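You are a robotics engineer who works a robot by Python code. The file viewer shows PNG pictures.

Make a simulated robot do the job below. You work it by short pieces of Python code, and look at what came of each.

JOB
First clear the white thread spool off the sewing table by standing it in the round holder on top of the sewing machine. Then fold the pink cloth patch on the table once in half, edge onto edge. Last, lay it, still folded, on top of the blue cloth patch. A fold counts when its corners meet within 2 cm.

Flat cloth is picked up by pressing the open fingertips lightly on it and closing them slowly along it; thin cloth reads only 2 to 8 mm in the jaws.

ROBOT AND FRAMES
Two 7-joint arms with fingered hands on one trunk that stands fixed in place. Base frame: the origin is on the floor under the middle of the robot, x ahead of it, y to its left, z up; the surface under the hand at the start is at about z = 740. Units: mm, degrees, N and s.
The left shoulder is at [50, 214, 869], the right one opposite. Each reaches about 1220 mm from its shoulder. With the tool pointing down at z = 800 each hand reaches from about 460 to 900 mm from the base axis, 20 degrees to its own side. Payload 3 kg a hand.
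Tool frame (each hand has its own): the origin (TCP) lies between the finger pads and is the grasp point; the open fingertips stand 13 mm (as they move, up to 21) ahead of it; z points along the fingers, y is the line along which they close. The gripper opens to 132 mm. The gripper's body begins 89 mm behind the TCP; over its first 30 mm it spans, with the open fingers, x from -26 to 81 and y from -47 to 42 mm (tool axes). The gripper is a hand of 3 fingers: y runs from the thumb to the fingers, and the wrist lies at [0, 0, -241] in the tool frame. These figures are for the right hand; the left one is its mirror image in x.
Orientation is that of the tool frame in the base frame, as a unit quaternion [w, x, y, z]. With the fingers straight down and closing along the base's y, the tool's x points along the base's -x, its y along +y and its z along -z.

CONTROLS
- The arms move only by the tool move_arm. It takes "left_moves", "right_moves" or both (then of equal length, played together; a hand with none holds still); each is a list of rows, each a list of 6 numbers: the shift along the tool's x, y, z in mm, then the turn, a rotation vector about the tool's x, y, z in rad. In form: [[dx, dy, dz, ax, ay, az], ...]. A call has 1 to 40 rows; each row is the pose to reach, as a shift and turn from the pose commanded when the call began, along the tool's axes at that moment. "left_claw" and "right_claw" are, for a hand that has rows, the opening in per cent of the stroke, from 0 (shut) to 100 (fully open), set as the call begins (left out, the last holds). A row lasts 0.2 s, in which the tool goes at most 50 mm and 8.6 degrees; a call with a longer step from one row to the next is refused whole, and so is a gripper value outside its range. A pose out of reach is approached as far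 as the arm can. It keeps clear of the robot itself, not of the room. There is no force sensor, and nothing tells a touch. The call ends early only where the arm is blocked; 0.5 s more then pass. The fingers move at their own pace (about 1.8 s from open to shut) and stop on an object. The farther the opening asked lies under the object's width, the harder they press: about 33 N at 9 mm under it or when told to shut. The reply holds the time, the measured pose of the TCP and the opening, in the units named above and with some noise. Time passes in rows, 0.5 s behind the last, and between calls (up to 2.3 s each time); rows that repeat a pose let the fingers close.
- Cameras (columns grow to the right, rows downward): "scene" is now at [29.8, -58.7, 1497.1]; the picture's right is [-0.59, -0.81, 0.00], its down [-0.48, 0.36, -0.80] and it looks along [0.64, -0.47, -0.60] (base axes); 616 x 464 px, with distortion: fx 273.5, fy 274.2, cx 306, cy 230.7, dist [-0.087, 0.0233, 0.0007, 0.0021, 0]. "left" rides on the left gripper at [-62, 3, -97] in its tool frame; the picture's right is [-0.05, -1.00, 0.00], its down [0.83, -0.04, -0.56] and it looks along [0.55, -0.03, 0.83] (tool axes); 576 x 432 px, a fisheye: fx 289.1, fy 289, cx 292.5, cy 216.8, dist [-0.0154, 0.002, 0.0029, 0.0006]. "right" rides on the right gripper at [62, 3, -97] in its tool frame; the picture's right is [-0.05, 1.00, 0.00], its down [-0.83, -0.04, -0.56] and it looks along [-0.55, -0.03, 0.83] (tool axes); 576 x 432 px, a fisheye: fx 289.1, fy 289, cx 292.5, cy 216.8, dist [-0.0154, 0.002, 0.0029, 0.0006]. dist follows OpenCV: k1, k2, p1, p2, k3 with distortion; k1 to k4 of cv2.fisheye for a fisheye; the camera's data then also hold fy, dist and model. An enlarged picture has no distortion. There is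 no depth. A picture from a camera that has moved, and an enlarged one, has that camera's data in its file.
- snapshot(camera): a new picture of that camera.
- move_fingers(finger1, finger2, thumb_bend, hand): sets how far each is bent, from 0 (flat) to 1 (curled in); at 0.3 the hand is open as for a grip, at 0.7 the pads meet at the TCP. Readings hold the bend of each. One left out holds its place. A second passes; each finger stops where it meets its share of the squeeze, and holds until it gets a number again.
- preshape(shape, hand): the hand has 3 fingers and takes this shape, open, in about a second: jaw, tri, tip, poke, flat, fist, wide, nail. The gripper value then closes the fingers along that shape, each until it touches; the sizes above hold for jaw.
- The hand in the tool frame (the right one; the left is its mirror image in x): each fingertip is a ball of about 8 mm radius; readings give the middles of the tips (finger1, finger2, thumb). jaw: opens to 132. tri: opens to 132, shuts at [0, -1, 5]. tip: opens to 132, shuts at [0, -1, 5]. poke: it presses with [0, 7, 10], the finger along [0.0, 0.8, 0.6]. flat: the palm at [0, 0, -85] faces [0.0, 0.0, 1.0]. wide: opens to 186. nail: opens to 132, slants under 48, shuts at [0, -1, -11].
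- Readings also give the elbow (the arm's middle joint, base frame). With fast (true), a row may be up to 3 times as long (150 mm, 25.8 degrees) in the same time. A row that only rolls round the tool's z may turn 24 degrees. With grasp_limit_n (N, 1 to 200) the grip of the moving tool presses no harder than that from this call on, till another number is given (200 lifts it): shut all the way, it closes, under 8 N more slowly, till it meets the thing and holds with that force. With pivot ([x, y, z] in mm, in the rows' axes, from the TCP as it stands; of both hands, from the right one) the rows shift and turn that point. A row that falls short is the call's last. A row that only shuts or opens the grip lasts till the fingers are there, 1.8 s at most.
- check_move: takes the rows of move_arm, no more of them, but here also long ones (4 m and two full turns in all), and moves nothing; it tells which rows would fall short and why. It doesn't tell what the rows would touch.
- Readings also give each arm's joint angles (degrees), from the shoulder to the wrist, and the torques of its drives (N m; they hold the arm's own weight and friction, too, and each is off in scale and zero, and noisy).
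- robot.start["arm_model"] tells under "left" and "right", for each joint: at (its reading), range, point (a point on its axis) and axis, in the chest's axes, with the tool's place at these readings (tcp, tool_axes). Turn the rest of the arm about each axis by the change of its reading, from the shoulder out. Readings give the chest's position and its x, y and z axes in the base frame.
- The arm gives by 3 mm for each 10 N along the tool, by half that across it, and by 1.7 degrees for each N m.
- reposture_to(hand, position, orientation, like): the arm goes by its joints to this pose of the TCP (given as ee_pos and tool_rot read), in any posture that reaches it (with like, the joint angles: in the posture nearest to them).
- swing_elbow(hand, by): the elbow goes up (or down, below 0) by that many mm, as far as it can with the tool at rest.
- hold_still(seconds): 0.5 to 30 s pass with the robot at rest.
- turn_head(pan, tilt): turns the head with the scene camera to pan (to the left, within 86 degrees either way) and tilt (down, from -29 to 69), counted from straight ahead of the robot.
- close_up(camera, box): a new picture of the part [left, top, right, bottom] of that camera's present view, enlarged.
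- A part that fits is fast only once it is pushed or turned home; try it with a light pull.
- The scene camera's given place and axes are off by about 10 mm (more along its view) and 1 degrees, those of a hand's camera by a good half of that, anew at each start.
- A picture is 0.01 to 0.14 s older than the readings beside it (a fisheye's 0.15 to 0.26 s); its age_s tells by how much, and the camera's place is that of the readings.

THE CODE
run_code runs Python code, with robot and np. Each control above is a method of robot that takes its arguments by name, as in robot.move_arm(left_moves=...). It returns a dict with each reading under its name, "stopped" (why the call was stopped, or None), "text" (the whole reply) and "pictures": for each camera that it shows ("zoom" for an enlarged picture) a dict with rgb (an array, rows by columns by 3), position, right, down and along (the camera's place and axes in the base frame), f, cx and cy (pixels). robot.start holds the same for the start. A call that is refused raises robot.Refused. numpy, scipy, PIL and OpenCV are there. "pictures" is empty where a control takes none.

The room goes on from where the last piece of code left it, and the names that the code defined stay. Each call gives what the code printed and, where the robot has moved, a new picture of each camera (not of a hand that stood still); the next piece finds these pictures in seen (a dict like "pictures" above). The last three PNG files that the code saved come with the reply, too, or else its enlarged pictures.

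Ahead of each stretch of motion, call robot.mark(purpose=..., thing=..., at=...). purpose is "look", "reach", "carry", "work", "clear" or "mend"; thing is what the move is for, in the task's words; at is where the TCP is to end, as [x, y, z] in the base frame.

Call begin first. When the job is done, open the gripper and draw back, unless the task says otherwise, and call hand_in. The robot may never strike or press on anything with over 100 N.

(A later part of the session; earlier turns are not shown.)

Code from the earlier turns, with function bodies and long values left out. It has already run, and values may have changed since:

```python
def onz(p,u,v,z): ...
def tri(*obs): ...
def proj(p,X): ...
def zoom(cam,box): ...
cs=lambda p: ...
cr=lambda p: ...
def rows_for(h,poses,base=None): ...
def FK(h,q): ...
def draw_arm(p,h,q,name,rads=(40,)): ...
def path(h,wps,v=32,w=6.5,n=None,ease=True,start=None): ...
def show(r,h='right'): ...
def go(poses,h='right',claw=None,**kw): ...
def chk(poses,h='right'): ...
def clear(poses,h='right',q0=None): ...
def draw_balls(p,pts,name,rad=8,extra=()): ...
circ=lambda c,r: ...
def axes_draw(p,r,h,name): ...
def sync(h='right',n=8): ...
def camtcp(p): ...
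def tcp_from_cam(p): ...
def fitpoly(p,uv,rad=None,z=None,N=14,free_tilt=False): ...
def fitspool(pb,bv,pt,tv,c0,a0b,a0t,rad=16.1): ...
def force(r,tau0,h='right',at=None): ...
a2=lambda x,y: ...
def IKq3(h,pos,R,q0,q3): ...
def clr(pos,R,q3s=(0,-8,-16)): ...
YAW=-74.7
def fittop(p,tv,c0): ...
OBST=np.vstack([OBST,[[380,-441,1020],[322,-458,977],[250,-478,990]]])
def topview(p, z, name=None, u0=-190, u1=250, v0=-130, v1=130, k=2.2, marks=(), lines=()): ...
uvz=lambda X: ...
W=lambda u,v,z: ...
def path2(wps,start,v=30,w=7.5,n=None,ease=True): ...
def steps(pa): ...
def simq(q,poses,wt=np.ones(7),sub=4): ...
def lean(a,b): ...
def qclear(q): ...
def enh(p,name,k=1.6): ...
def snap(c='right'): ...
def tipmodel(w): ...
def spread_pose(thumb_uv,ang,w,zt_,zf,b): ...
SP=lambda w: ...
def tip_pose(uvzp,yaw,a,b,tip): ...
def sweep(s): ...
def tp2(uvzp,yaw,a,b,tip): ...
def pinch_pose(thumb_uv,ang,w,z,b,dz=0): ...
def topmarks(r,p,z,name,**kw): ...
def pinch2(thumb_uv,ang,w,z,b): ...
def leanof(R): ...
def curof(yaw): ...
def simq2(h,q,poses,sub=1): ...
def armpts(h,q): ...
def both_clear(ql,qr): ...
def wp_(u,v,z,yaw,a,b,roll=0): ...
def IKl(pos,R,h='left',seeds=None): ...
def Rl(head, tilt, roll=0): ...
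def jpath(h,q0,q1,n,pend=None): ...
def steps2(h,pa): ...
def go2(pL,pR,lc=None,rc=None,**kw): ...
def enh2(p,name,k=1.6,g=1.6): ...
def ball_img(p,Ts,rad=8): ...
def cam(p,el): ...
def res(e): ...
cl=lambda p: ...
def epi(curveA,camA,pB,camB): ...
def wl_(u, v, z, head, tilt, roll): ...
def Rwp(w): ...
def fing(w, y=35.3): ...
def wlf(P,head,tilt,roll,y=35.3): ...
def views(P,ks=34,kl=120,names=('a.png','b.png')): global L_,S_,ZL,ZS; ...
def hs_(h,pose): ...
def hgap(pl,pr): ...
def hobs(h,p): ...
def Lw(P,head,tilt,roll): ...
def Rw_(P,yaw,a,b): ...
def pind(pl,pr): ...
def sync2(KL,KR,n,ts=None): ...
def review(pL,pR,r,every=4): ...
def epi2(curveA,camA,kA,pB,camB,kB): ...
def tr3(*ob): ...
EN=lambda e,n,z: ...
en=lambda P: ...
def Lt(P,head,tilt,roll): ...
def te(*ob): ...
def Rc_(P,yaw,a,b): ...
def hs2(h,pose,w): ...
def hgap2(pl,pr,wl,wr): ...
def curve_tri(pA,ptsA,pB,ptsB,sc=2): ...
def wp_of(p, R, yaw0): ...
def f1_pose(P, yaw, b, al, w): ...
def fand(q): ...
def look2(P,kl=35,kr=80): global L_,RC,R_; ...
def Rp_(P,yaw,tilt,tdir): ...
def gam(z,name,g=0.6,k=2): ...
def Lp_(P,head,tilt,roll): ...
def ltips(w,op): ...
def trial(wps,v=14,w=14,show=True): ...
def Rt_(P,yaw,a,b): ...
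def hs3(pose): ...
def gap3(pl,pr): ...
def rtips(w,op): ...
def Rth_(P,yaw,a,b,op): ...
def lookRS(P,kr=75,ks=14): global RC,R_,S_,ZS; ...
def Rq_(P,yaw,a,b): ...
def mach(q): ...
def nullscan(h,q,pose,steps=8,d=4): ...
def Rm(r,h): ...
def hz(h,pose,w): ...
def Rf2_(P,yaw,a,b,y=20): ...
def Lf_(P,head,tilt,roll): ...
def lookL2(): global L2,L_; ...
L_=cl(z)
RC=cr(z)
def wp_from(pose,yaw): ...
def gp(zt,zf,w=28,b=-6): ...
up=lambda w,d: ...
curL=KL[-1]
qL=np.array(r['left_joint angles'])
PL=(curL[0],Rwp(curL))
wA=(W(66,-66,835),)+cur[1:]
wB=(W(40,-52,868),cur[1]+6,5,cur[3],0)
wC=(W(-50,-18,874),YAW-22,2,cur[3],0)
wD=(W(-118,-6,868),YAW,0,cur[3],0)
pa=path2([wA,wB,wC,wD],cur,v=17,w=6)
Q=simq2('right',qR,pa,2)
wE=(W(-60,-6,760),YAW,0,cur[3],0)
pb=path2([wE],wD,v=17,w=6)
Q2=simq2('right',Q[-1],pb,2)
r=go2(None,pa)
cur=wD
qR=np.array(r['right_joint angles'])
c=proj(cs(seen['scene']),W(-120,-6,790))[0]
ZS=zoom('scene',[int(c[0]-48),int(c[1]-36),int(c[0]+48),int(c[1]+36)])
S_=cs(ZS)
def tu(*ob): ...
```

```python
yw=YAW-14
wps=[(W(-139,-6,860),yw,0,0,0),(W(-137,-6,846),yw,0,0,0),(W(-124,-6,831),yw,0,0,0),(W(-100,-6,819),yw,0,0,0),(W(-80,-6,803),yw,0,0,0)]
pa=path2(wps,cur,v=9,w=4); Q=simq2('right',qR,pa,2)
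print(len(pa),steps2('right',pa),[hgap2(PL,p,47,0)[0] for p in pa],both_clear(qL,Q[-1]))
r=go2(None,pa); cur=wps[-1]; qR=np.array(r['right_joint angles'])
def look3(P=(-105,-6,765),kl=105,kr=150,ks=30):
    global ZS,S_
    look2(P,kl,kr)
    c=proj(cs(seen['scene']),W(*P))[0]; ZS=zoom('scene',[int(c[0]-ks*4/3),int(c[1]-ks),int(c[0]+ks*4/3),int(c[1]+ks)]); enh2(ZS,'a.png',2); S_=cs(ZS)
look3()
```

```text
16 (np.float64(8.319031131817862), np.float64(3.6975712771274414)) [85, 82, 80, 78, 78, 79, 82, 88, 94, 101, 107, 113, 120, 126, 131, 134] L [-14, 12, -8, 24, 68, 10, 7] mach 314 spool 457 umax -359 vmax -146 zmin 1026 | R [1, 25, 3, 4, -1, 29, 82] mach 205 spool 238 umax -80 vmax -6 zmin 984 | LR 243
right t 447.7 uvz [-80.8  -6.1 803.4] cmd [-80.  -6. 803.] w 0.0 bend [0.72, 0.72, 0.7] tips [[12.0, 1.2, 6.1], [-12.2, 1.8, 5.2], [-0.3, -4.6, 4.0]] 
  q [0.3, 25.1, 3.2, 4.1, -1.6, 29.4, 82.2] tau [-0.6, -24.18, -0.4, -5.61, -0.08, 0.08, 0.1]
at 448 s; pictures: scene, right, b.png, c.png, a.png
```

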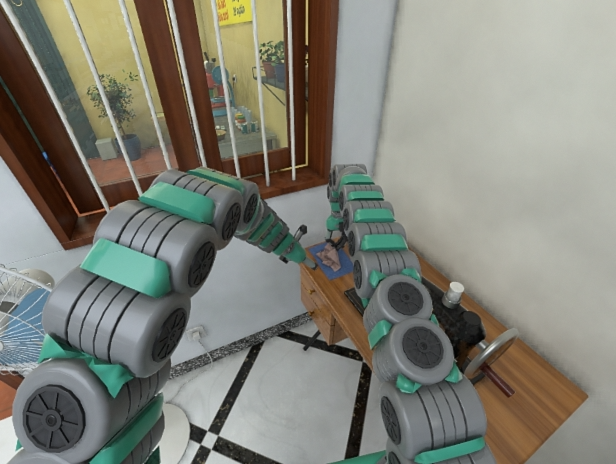

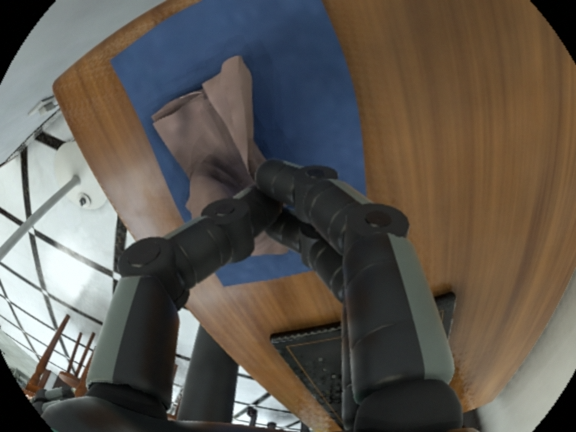

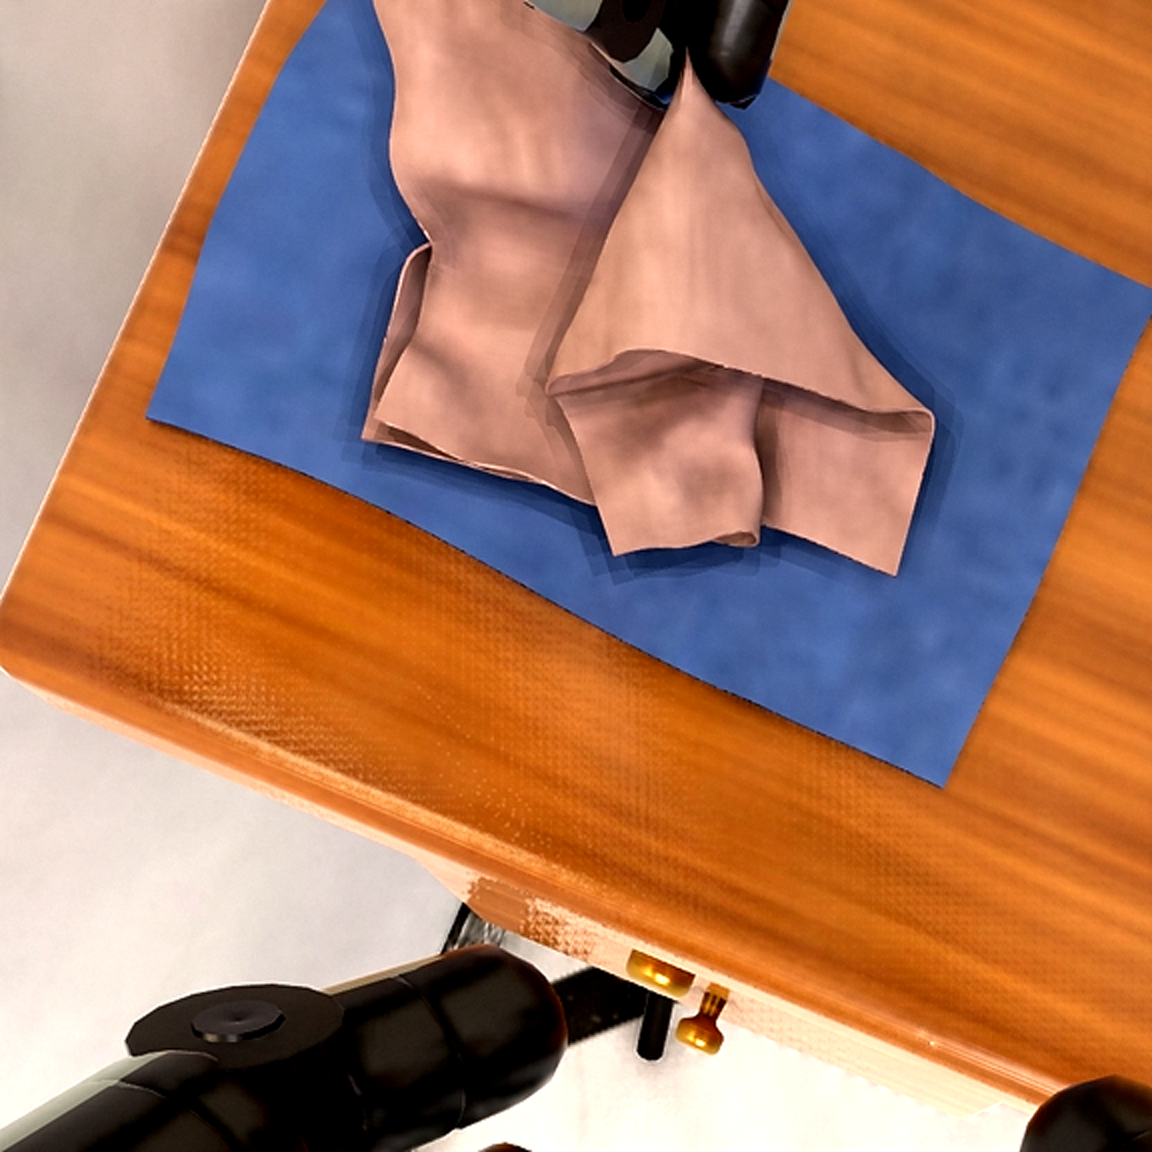

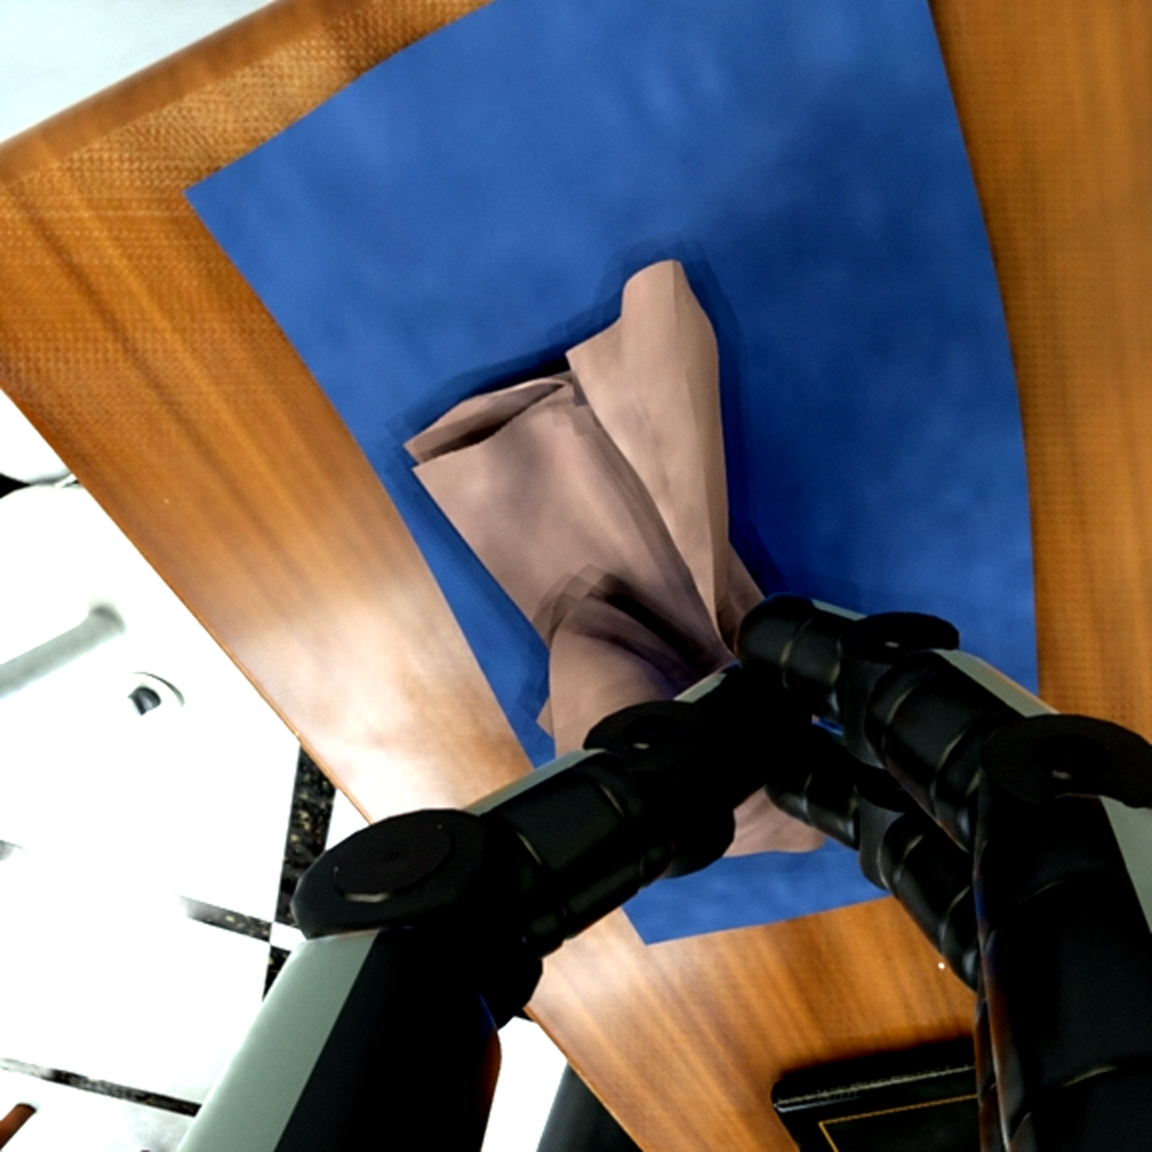

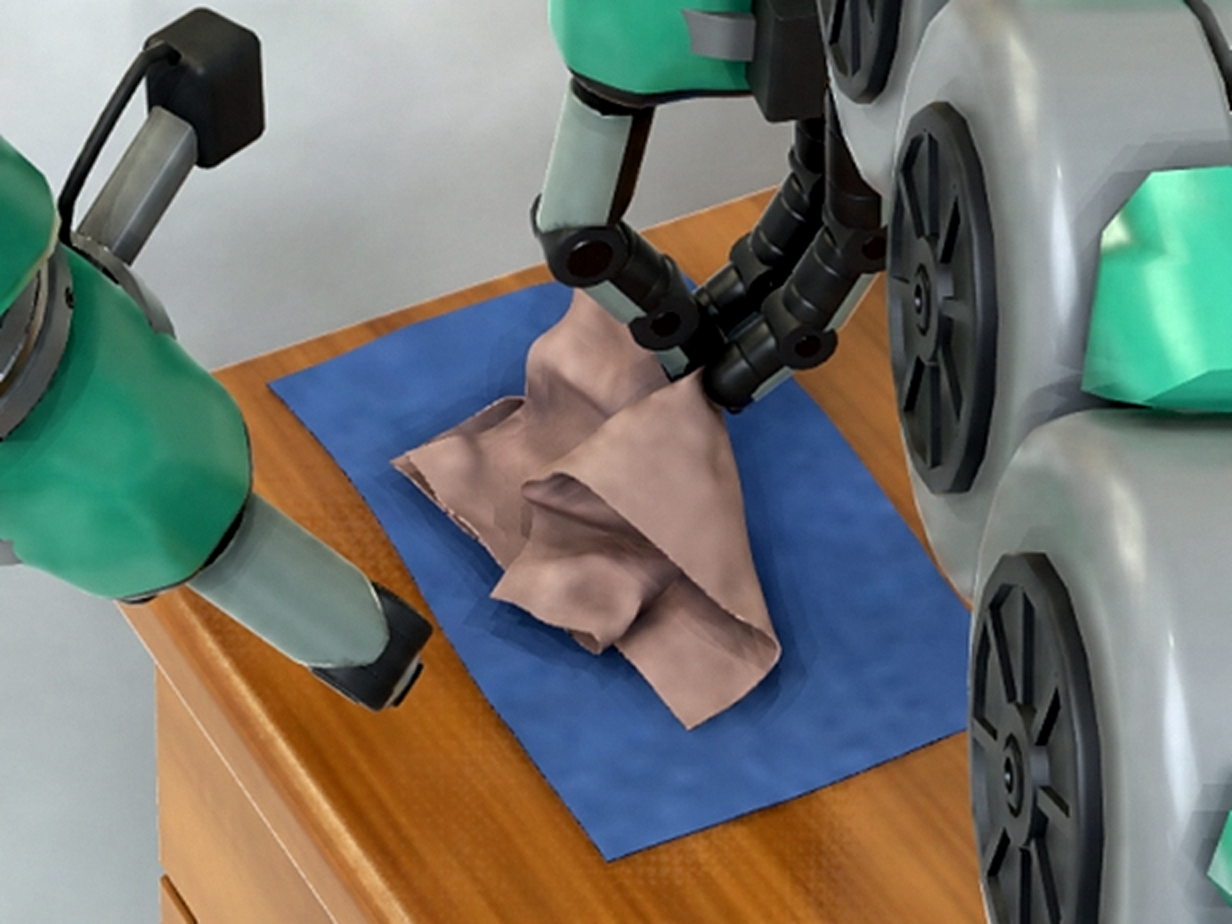

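```python
G={}
for nm,a_,b_ in (('cnear',(524,489),(548,390)),('p3',(490,597),(615,555)),('tfold',(603,648),(757,541)),('p4',(689,729),(895,576)),('bbend',(779,650),(933,415)),('stop',(565,474),(650,350)),('p1',(390,462),(362,438)),('p2',(407,456),(375,421)),('apex',(700,367),(688,55))):
    G[nm],rs=tu((S_,a_[0]/2,a_[1]/2),(L_,b_[0]/2,b_[1]/2)); print(nm,G[nm],rs)
print('p1',tu((S_,390/2,462/2),(RC,403/2,444/2)),'p2',tu((S_,407/2,456/2),(RC,413/2,468/2)),'p3',tu((S_,490/2,597/2),(RC,536/2,720/2)),'cfar',tu((S_,578/2,290/2),(RC,672/2,263/2)))
for k in ('cnear','p3','tfold','p4'): print(k,(proj(RC,W(*G[k]))*2).round())
```

```text
cnear [-128.1    5.2  759.3] [1.9, 1.9]
p3 [-149.2  -16.8  747.4] [1.9, 1.9]
tfold [-131.3  -43.8  745.2] [1.3, 1.3]
p4 [-123.6  -75.   741.4] [1.4, 1.4]
bbend [-95.7 -71.  754.8] [2.1, 2.1]
stop [-134.7  -26.3  793.4] [2.2, 2.2]
p1 [-143.3   51.3  737. ] [2.2, 2.2]
p2 [-140.4   47.4  741.2] [2.1, 2.1]
apex [-92.3 -17.5 806.1] [1.6, 1.6]
p1 (array([-149. ,   43.8,  743.5]), [0.3, 0.3]) p2 (array([-146.5,   39.4,  748.5]), [0.0, 0.0]) p3 (array([-151.7,  -18.7,  748.6]), [0.2, 0.2]) cfar (array([-82.7,  57.2, 769.6]), [2.4, 2.4])
cnear [[564. 623.]]
p3 [[542. 708.]]
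tfold [[661. 776.]]
p4 [[735. 850.]]
at 448 s; pictures: none, as the robot has not moved
```

```python
P=(-120,-25,768)
c=proj(cs(seen['scene']),W(*P))[0]; ZS=zoom('scene',[int(c[0]-18),int(c[1]-14),int(c[0]+19),int(c[1]+14)]); enh2(ZS,'a.png',2); S_=cs(ZS)
pl=snap('left'); c=proj(cl(pl),W(*P))[0]; k=50; c=np.clip(c,k,[576-k,432-k]); z=zoom('left',[int(c[0]-k),int(c[1]-k),int(c[0]+k),int(c[1]+k)]); enh2(z,'b.png',2,2.0); L_=cl(z)
pr=snap('right'); c=proj(cr(pr),W(*P))[0]; k=65; z=zoom('right',[int(c[0]-k),int(c[1]-k),int(c[0]+k),int(c[1]+k)]); gam(z,'c.png',0.65,2); RC=cr(z)
print(uvz(L_['position']).round(),uvz(S_['position']).round(),uvz(RC['position']).round())
```

```text
[-265. -112.  989.] [-543. -706. 1504.] [-55.  51. 903.]
at 448 s; pictures: a.png, b.png, c.png
```

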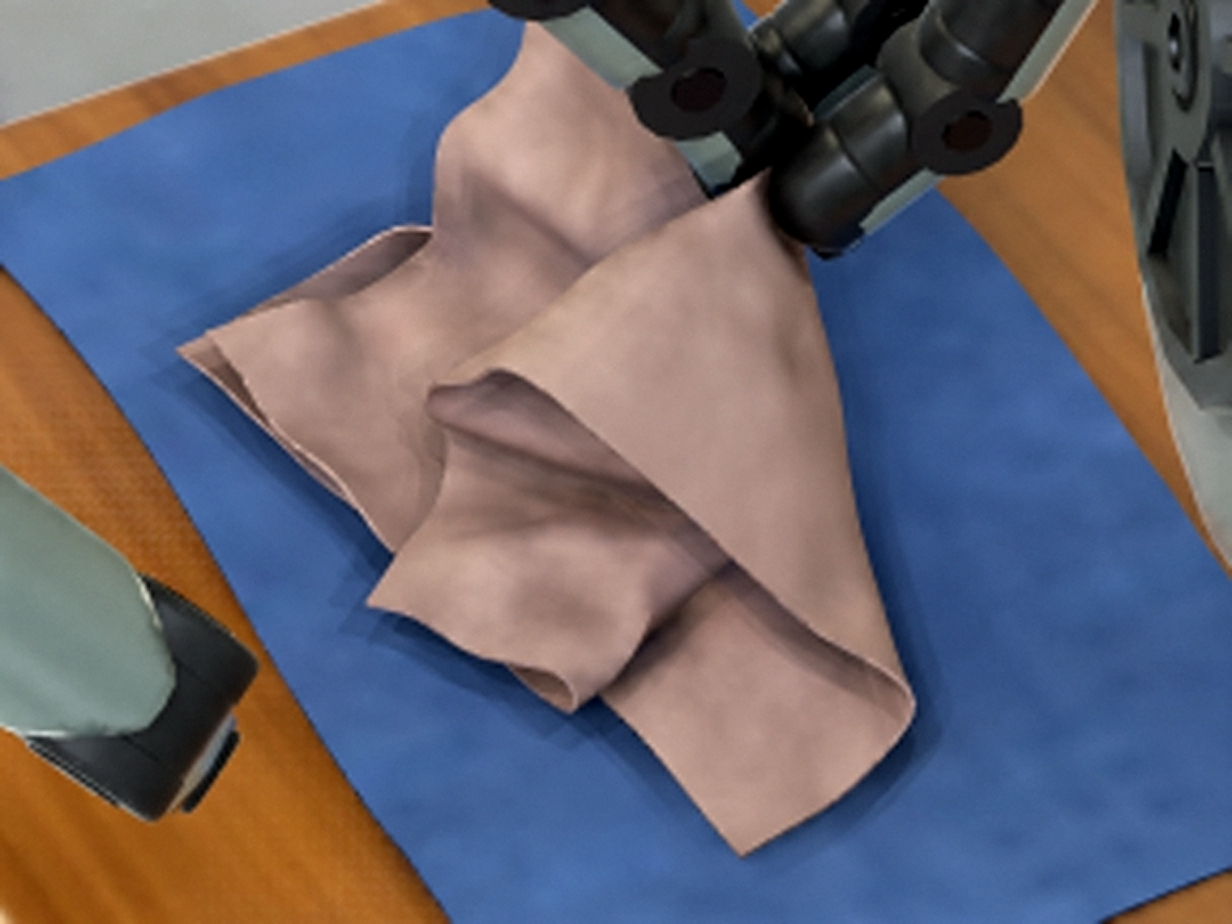

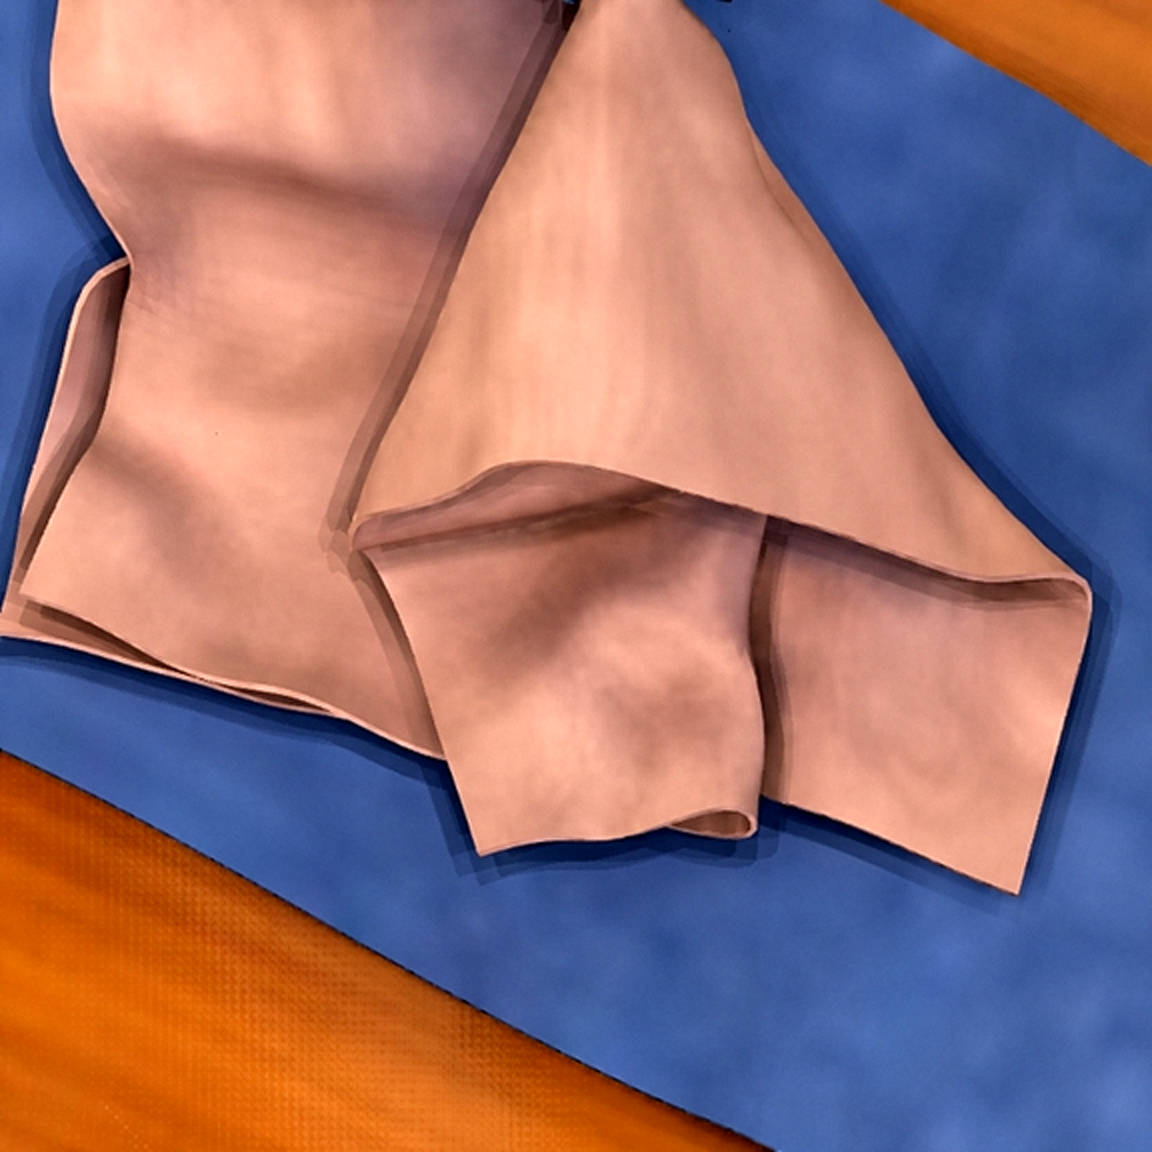

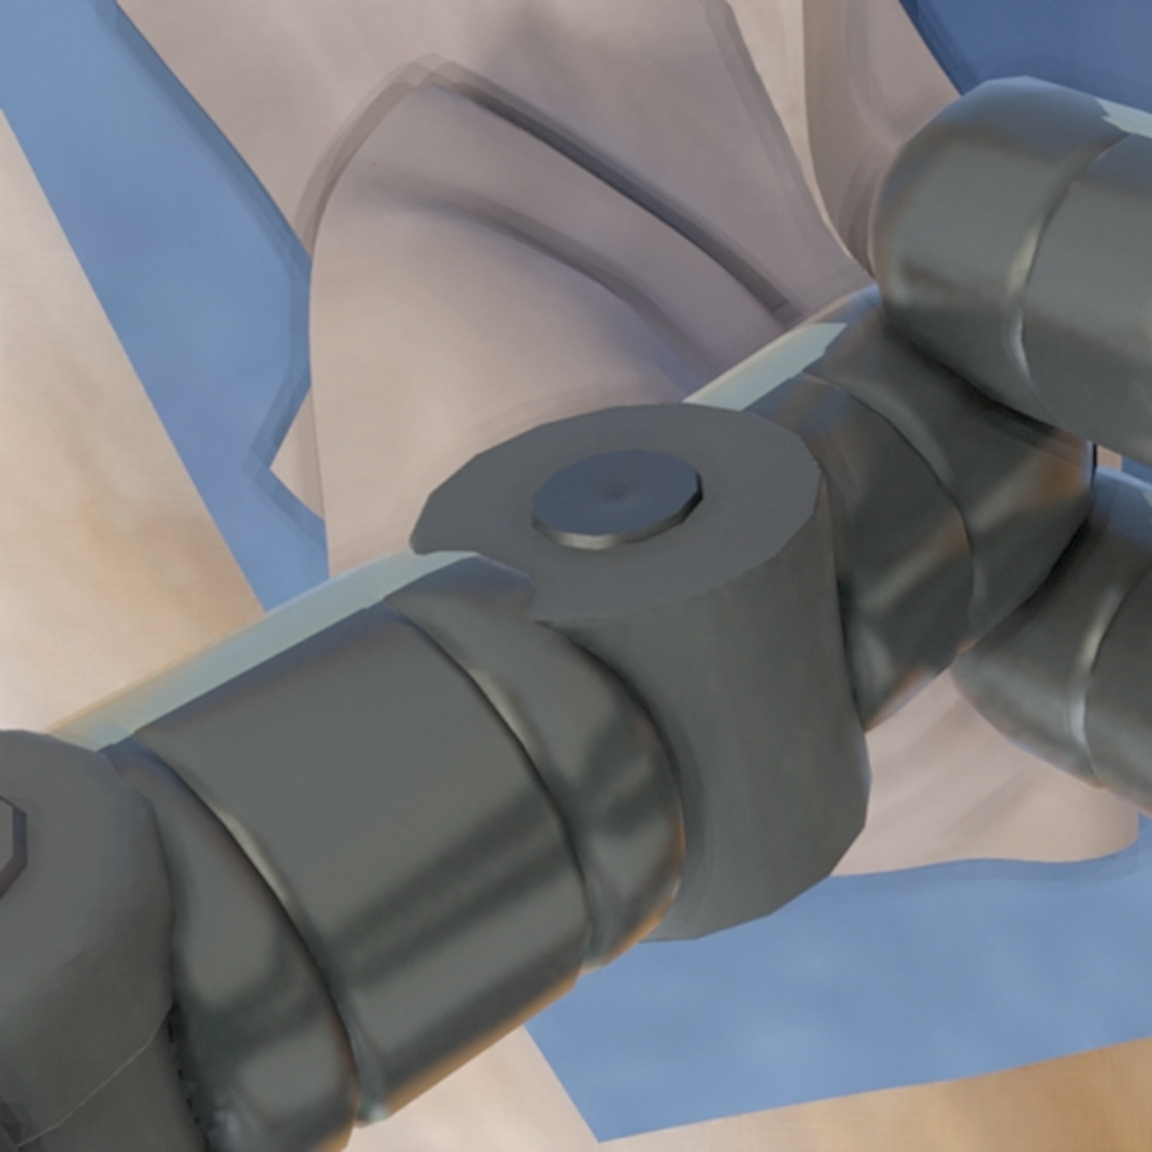

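```python
print('wave',tu((S_,428/2,402/2),(RC,428/2,75/2)),tu((L_,353/2,535/2),(RC,428/2,75/2)))
print('p3',tu((S_,366/2,603/2),(RC,271/2,469/2)),tu((L_,481/2,855/2),(RC,271/2,469/2)))
for nm,(u,v) in dict(top=(497,371),a=(560,405),b=(660,492),c=(730,560)).items():
    print(nm,[(z,uvz(onz(S_,u/2,v/2,z)).round().tolist(),(proj(RC,onz(S_,u/2,v/2,z))*2).round().tolist()) for z in (770,780,790,800)])
for nm,(u,v) in dict(e1=(345,498),e2=(270,425),e3=(392,550),tf=(572,712)).items():
    print(nm,[(z,uvz(onz(S_,u/2,v/2,z)).round().tolist(),(proj(RC,onz(S_,u/2,v/2,z))*2).round().tolist()) for z in (742,746,750)])
```

```text
wave (array([-125.2,    9.2,  752. ]), [2.1, 2.1]) (array([-122.4,    8.7,  754.3]), [0.0, 0.0])
p3 (array([-151.7,  -18.9,  748.9]), [0.3, 0.3]) (array([-149.5,  -18. ,  751.8]), [0.3, 0.3])
top [(770, [-125.0, -5.0, 770.0], [[418.0, 365.0]]), (780, [-131.0, -14.0, 780.0], [[362.0, 587.0]]), (790, [-136.0, -24.0, 790.0], [[304.0, 816.0]]), (800, [-142.0, -34.0, 800.0], [[244.0, 1052.0]])]
a [(770, [-121.0, -15.0, 770.0], [[544.0, 472.0]]), (780, [-126.0, -24.0, 780.0], [[490.0, 688.0]]), (790, [-132.0, -34.0, 790.0], [[434.0, 910.0]]), (800, [-138.0, -43.0, 800.0], [[376.0, 1140.0]])]
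b [(770, [-117.0, -36.0, 770.0], [[717.0, 699.0]]), (780, [-123.0, -45.0, 780.0], [[666.0, 902.0]]), (790, [-128.0, -54.0, 790.0], [[614.0, 1111.0]]), (800, [-134.0, -63.0, 800.0], [[560.0, 1326.0]])]
c [(770, [-115.0, -51.0, 770.0], [[821.0, 853.0]]), (780, [-121.0, -60.0, 780.0], [[772.0, 1047.0]]), (790, [-127.0, -69.0, 790.0], [[722.0, 1246.0]]), (800, [-132.0, -78.0, 800.0], [[671.0, 1452.0]])]
e1 [(742, [-141.0, 8.0, 742.0], [[251.0, 90.0]]), (746, [-143.0, 4.0, 746.0], [[232.0, 165.0]]), (750, [-145.0, 0.0, 750.0], [[212.0, 241.0]])]
e2 [(742, [-144.0, 26.0, 742.0], [[91.0, -133.0]]), (746, [-146.0, 22.0, 746.0], [[71.0, -54.0]]), (750, [-148.0, 18.0, 750.0], [[50.0, 26.0]])]
e3 [(742, [-140.0, -4.0, 742.0], [[341.0, 231.0]]), (746, [-142.0, -8.0, 746.0], [[322.0, 303.0]]), (750, [-144.0, -12.0, 750.0], [[304.0, 376.0]])]
tf [(742, [-133.0, -43.0, 742.0], [[632.0, 608.0]]), (746, [-135.0, -47.0, 746.0], [[615.0, 674.0]]), (750, [-137.0, -50.0, 750.0], [[599.0, 740.0]])]
at 448 s; pictures: none, as the robot has not moved
```

```python
def Lg_(P,head,tilt,roll,op=92):
    w=wl_(0,0,0,head,tilt,roll); return (W(*P)-Rwp(w)@np.array([11.5,op/2+8,5]),)+w[1:]
KR=[cur,(W(-100,-6,819),YAW-9,0,0,0),(W(-118,-6,832),YAW-4,0,0,0)]
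KL=[curL,Lg_((-240,-15,835),17,42,0),Lg_((-212,18,800),15,48,0)]
pL,pR=sync2(KL,KR,10)
print(steps2('left',pL),steps2('right',pR))
QL=simq2('left',qL,pL,2); QR=simq2('right',qR,pR,2)
print([hgap2(a,b,92,0)[0] for a,b in zip(pL,pR)],[fand(q) for q in QL])
for i in (4,9): print(both_clear(QL[i],QR[i]),np.linalg.norm(FK('left',QL[i])[0]-pL[i][0]).round(1))
A,ra=hs2('left',pL[-1],92); print([uvz(a).round().tolist() for a in A])
```

```text
(np.float64(17.06934942288974), np.float64(1.959659194608377)) (np.float64(6.2016882887653075), np.float64(1.1933174224343788))
[122, 102, 80, 61, 44, 32, 25, 25, 30, 33] [239, 237, 236, 234, 233, 232, 232, 231, 229, 229]
L [-18, 16, -1, 22, 71, 9, -8] mach 310 spool 478 umax -335 vmax -101 zmin 981 | R [0, 24, 2, 5, -1, 29, 79] mach 226 spool 249 umax -100 vmax -6 zmin 1000 | LR 254 0.0
L [-23, 19, 6, 20, 75, 9, -22] mach 304 spool 504 umax -324 vmax -68 zmin 933 | R [0, 23, 1, 6, -1, 29, 76] mach 241 spool 258 umax -118 vmax -6 zmin 1013 | LR 230 0.0
[[-212.0, 18.0, 800.0], [-197.0, 22.0, 817.0], [-228.0, 36.0, 809.0], [-213.0, 41.0, 827.0], [-251.0, 39.0, 828.0], [-235.0, 43.0, 846.0], [-263.0, 8.0, 846.0], [-247.0, 12.0, 864.0], [-177.0, -85.0, 809.0], [-179.0, -110.0, 817.0], [-193.0, -126.0, 833.0], [-222.0, -105.0, 853.0], [-284.0, -57.0, 896.0], [-316.0, -66.0, 926.0], [-359.0, -77.0, 966.0], [-229.0, -39.0, 927.0], [-310.0, -64.0, 866.0]]
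at 448 s; pictures: none, as the robot has not moved
```

```python
robot.mark(purpose='mend',thing='near half of the folded pink cloth patch',at=[float(x) for x in KL[-1][0]])
r=go2(pL,pR,lc=70); cur=KR[-1]; curL=KL[-1]; qR=np.array(r['right_joint angles']); qL=np.array(r['left_joint angles']); PL=(curL[0],Rwp(curL))
look3((-135,-10,785),150,150,30)
```

```text
left t 450.2 uvz [-194.5  -32.5  810.2] cmd [-194.2  -33.1  811.9] w 91.8 bend [0.42, 0.42, 0.42] tips [[-12.9, 54.4, 4.6], [12.4, 54.3, 4.8], [0.6, -54.7, 3.9]] 
  q [-23.8, 18.9, 6.2, 19.8, 73.6, 9.4, -21.2] tau [0.47, -27.63, -0.46, -3.0, 0.53, 0.32, -0.12]
right t 450.2 uvz [-117.7   -5.   833.5] cmd [-118.   -6.  832.] w 0.0 bend [0.72, 0.72, 0.7] tips [[12.0, 1.2, 6.1], [-12.2, 1.8, 5.2], [-0.3, -4.6, 4.0]] 
  q [0.3, 23.5, 1.4, 5.4, -1.1, 29.3, 76.0] tau [-0.37, -23.5, -0.41, -3.87, -0.03, -0.12, -0.07]
at 450 s; pictures: scene, right, left, b.png, c.png, a.png
```

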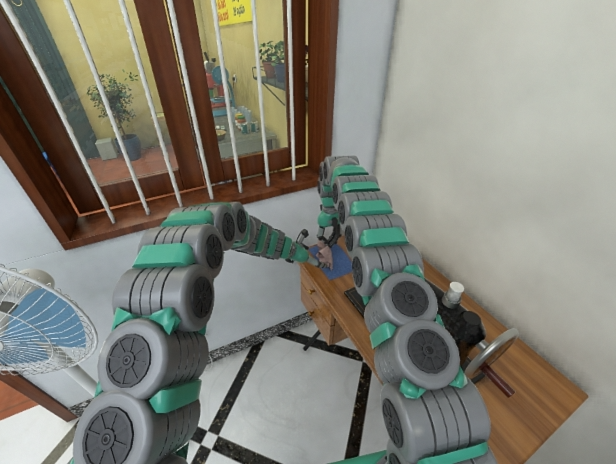

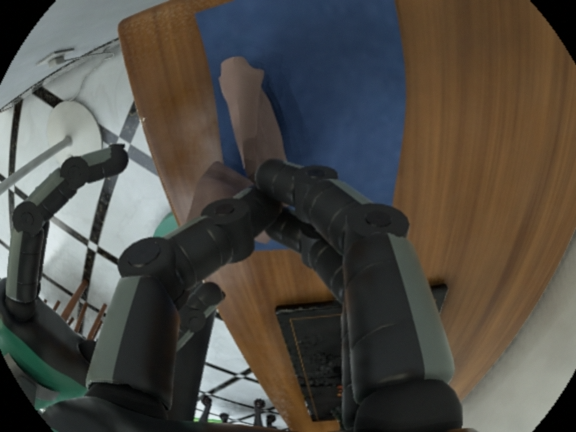

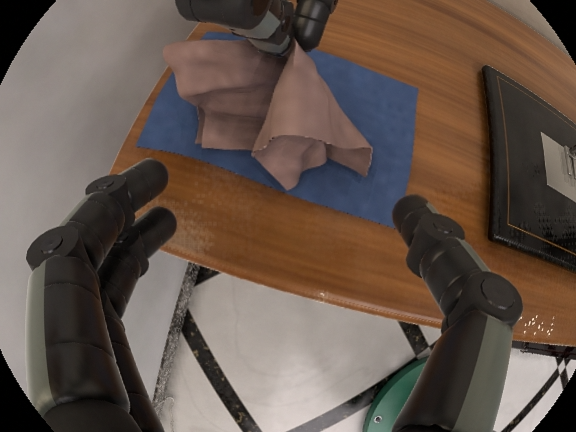

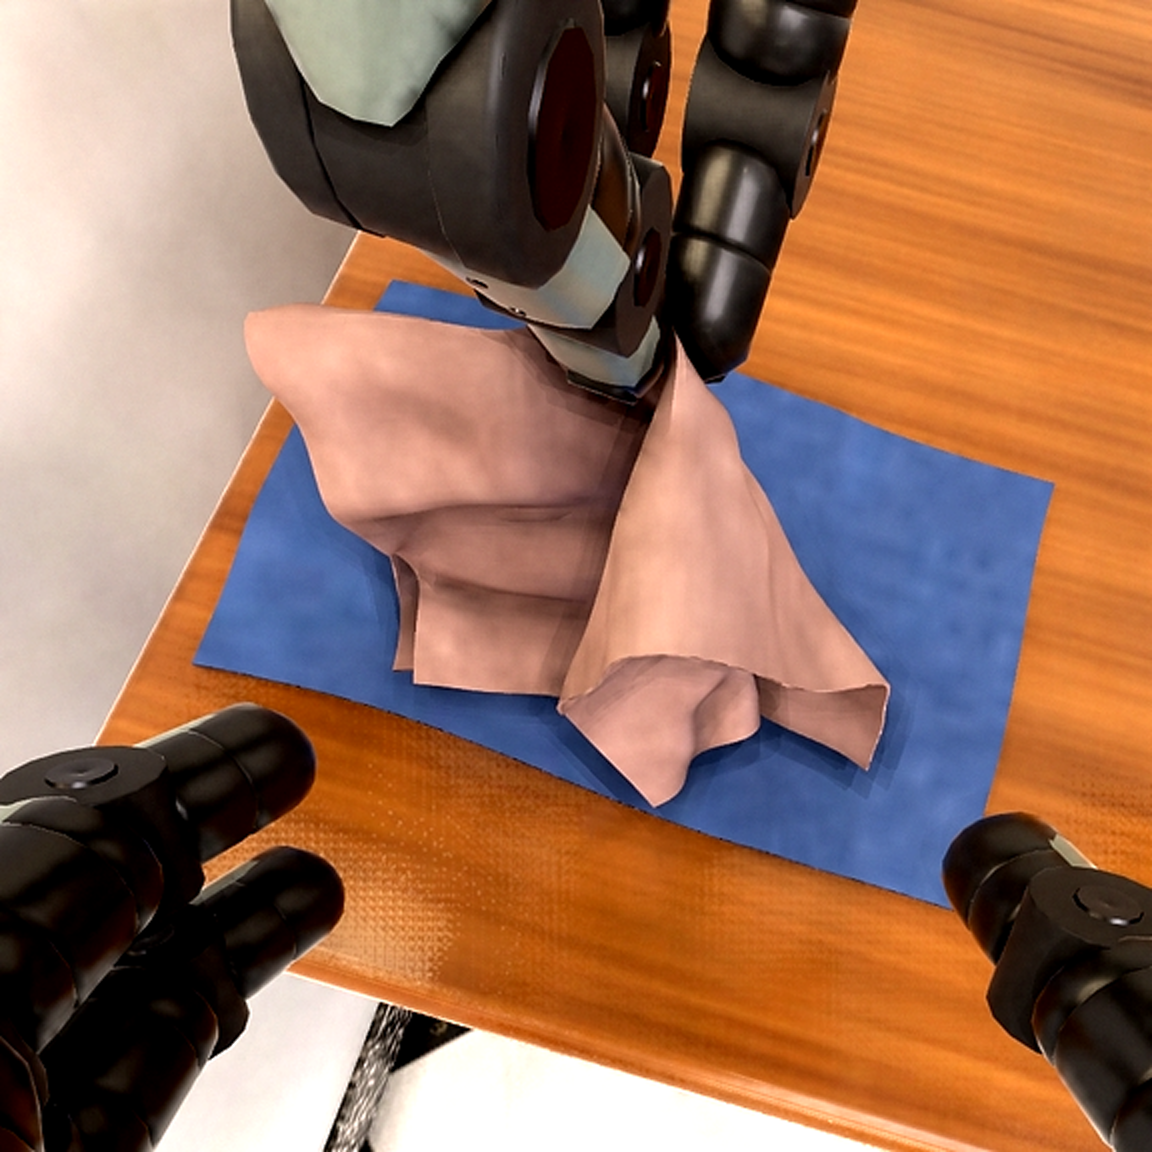

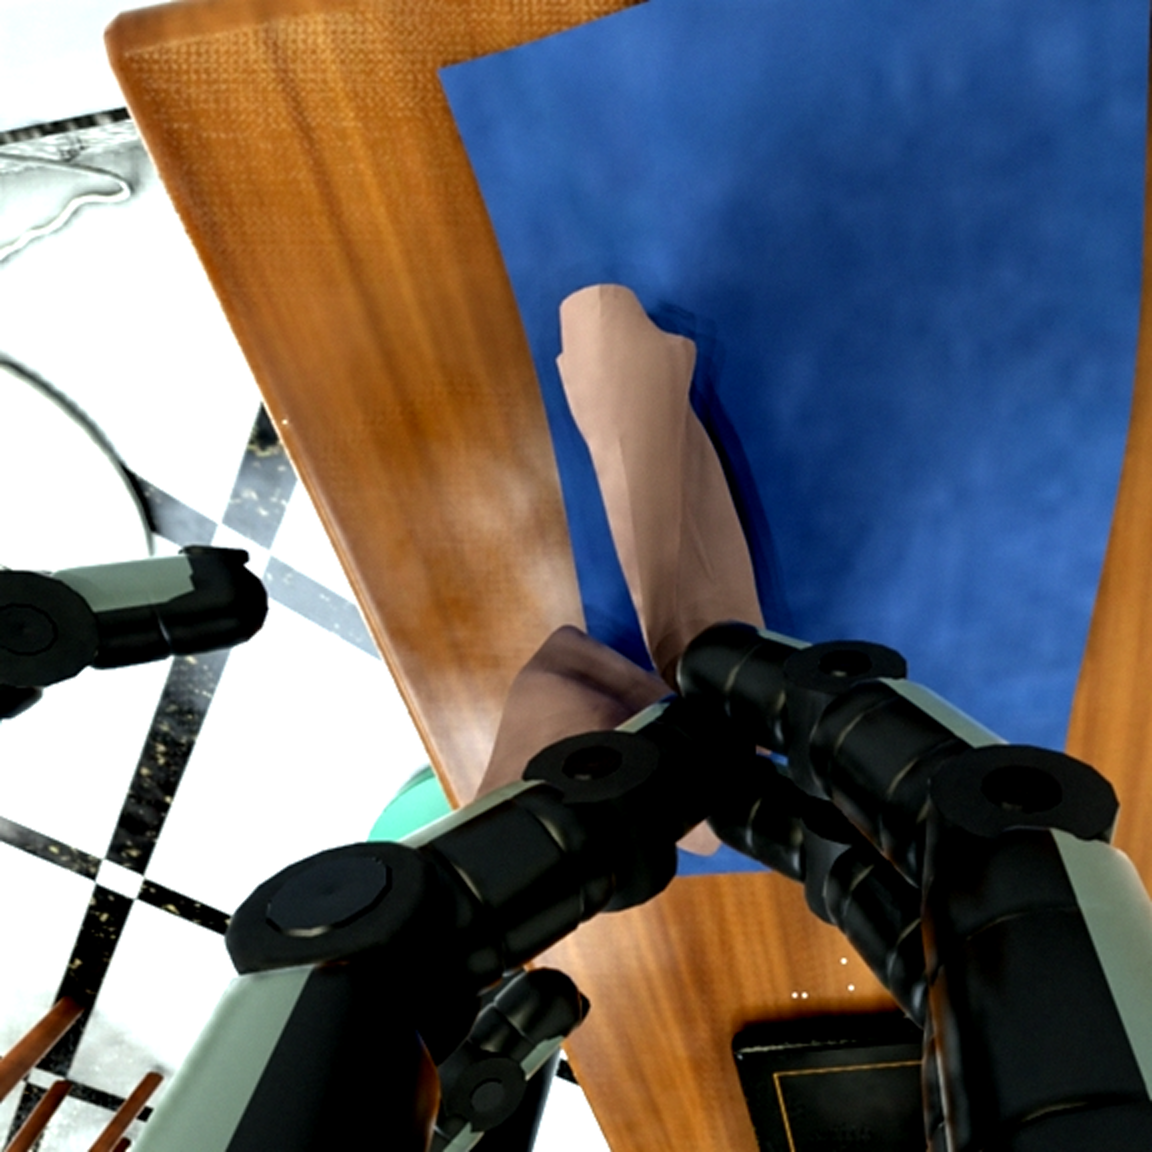

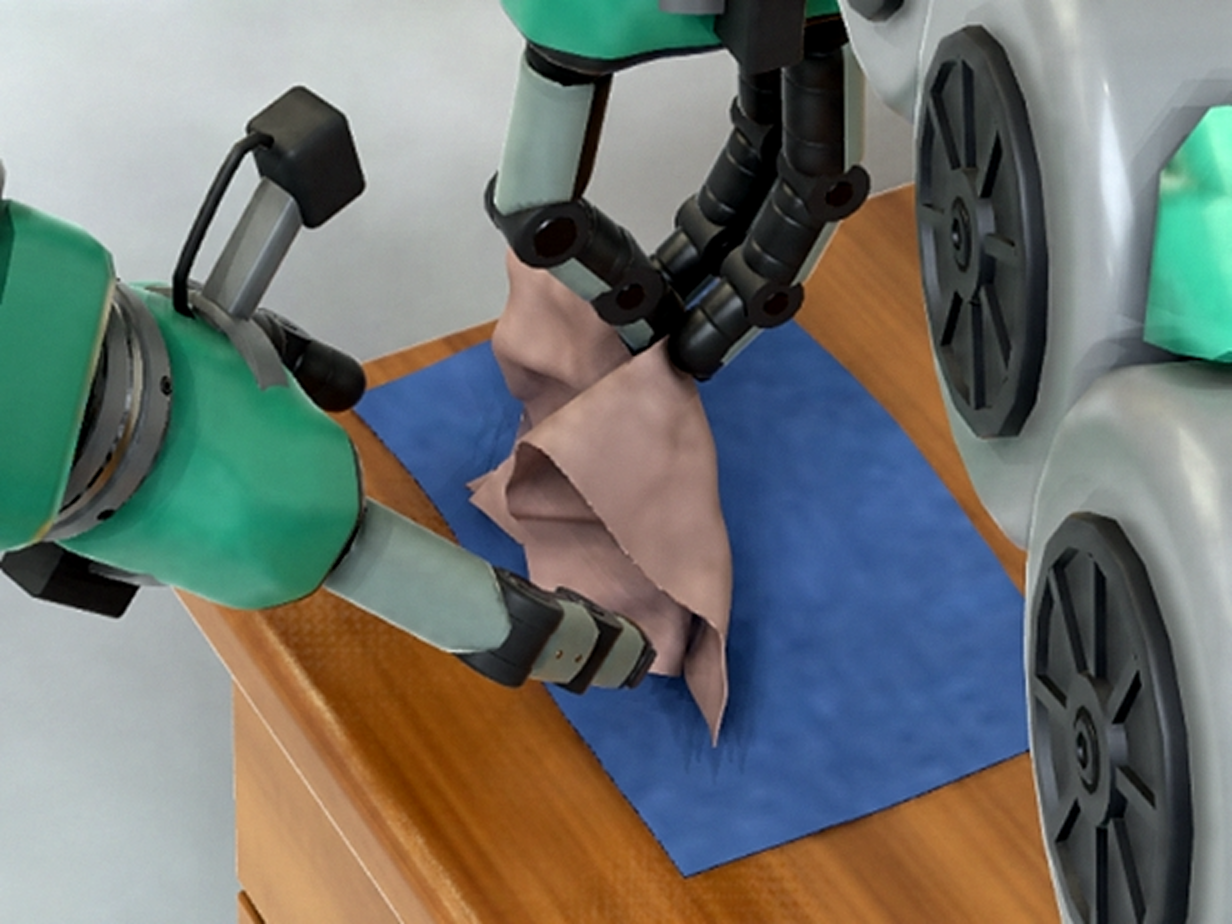

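```python
print('wave',tu((L_,560/2,706/2),(RC,568/2,627/2)),tu((S_,510/2,512/2),(RC,568/2,627/2)))
print('top',tu((L_,640/2,656/2),(S_,523/2,444/2)))
print('p4',tu((L_,867/2,769/2),(S_,715/2,746/2)),'bend',tu((L_,888/2,685/2),(S_,722/2,625/2)))
print('tfold',tu((L_,755/2,730/2),(S_,680/2,675/2)))
print('p3',[uvz(onz(L_,655/2,806/2,z)).round().tolist() for z in (742,747,752)])
print('p1',tu((L_,393/2,669/2),(S_,467/2,487/2)),'p2',tu((L_,414/2,684/2),(S_,470/2,500/2)))
print('cfar',tu((L_,250/2,320/2),(RC,590/2,288/2)),'farwave',tu((L_,335/2,515/2),(RC,558/2,358/2)))
```

```text
wave (array([-156.8,   -4.4,  772. ]), [0.6, 0.6]) (array([-158.4,   -3.1,  773.1]), [2.6, 2.6])
top (array([-168.9,  -24.4,  819. ]), [1.3, 1.3])
p4 (array([-138.5,  -73.4,  745.2]), [0.6, 0.6]) bend (array([-135.6,  -66.9,  779.6]), [0.1, 0.1])
tfold (array([-133.6,  -44.7,  741.3]), [0.7, 0.7])
p3 [[-162.0, -27.0, 742.0], [-163.0, -27.0, 747.0], [-165.0, -28.0, 752.0]]
p1 (array([-144.6,   50.7,  733.7]), [1.1, 1.1]) p2 (array([-148.1,   42.4,  736.9]), [1.0, 1.0])
cfar (array([-127. ,   55.4,  815.7]), [0.0, 0.0]) farwave (array([-140. ,   46.3,  788.7]), [0.3, 0.3])
at 450 s; pictures: none, as the robot has not moved
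```

```python
wps=[Lg_((-185,16,775),15,52,0),Lg_((-160,10,766),15,54,0),Lg_((-154,-15,764),15,55,0),Lg_((-155,-40,763),17,55,0),Lg_((-146,-60,764),20,55,0)]
pL=path2(wps,curL,v=10,w=5); QL=simq2('left',qL,pL,2); PR=(cur[0],Rwp(cur))
print(len(pL),steps2('left',pL),[hgap2(a,PR,92,0)[0] for a in pL],min(fand(q) for q in QL),[hz('left',a,92)[0] for a in pL][::3])
print(both_clear(QL[-1],qR))
A,ra=hs2('left',pL[-1],92); print([uvz(a).round().tolist() for a in A]); print(np.round((np.linalg.norm(A[:,None]-OBST[None],axis=2).min(1)-ra)).tolist())
```

```text
16 (np.float64(9.53746294619773), np.float64(1.2136647479210705)) [34, 34, 34, 32, 28, 24, 22, 20, 21, 22, 20, 21, 24, 26, 27, 28] 227 [np.float64(787.9), np.float64(768.8), np.float64(757.6), np.float64(754.7), np.float64(753.6), np.float64(754.6)]
L [-59, 18, 32, 19, 90, 5, -58] mach 214 spool 410 umax -265 vmax -161 zmin 880 | R [0, 24, 1, 5, -1, 29, 76] mach 242 spool 258 umax -118 vmax -6 zmin 1014 | LR 252
[[-146.0, -60.0, 764.0], [-133.0, -55.0, 783.0], [-165.0, -43.0, 772.0], [-152.0, -39.0, 791.0], [-190.0, -44.0, 788.0], [-177.0, -39.0, 808.0], [-200.0, -77.0, 803.0], [-188.0, -72.0, 823.0], [-103.0, -160.0, 774.0], [-104.0, -185.0, 780.0], [-118.0, -203.0, 794.0], [-151.0, -185.0, 811.0], [-221.0, -145.0, 848.0], [-256.0, -158.0, 874.0], [-302.0, -174.0, 908.0], [-172.0, -124.0, 886.0], [-243.0, -153.0, 815.0]]
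[203.0, 190.0, 215.0, 203.0, 219.0, 207.0, 201.0, 187.0, 114.0, 88.0, 72.0, 102.0, 136.0, 165.0, 194.0, 121.0, 184.0]
at 450 s; pictures: none, as the robot has not moved
```

```python
t=robot.check_move(left_moves=rows_for('left',pL))['text']; print(t[:120]); assert 'every row is in reach' in t
robot.mark(purpose='mend',thing='near half of the folded pink cloth patch',at=[float(x) for x in wps[-1][0]])
r=go2(pL,None); curL=wps[-1]; qL=np.array(r['left_joint angles']); PL=(curL[0],Rwp(curL)); print(both_clear(qL,qR),fand(qL))
look3((-130,-25,785),170,150,30)
```

```text
every row is in reach
left fingertips at the last pose, as now bent (base frame): [[764.0, -242.0, 782.0], [756.0, -230.
left t 454.6 uvz [-127.1 -108.9  776.4] cmd [-125.2 -109.9  776.3] w 91.8 bend [0.42, 0.42, 0.42] tips [[-12.9, 54.4, 4.6], [12.4, 54.3, 4.8], [0.6, -54.7, 3.9]] 
  q [-59.6, 18.2, 32.1, 19.2, 87.8, 5.2, -56.7] tau [0.0, -17.1, -5.35, -2.68, 0.14, 1.29, -0.07]
L [-60, 18, 32, 19, 88, 5, -57] mach 215 spool 411 umax -265 vmax -160 zmin 881 | R [0, 24, 1, 5, -1, 29, 76] mach 242 spool 258 umax -118 vmax -6 zmin 1014 | LR 252 245
at 455 s; pictures: scene, left, b.png, c.png, a.png
```

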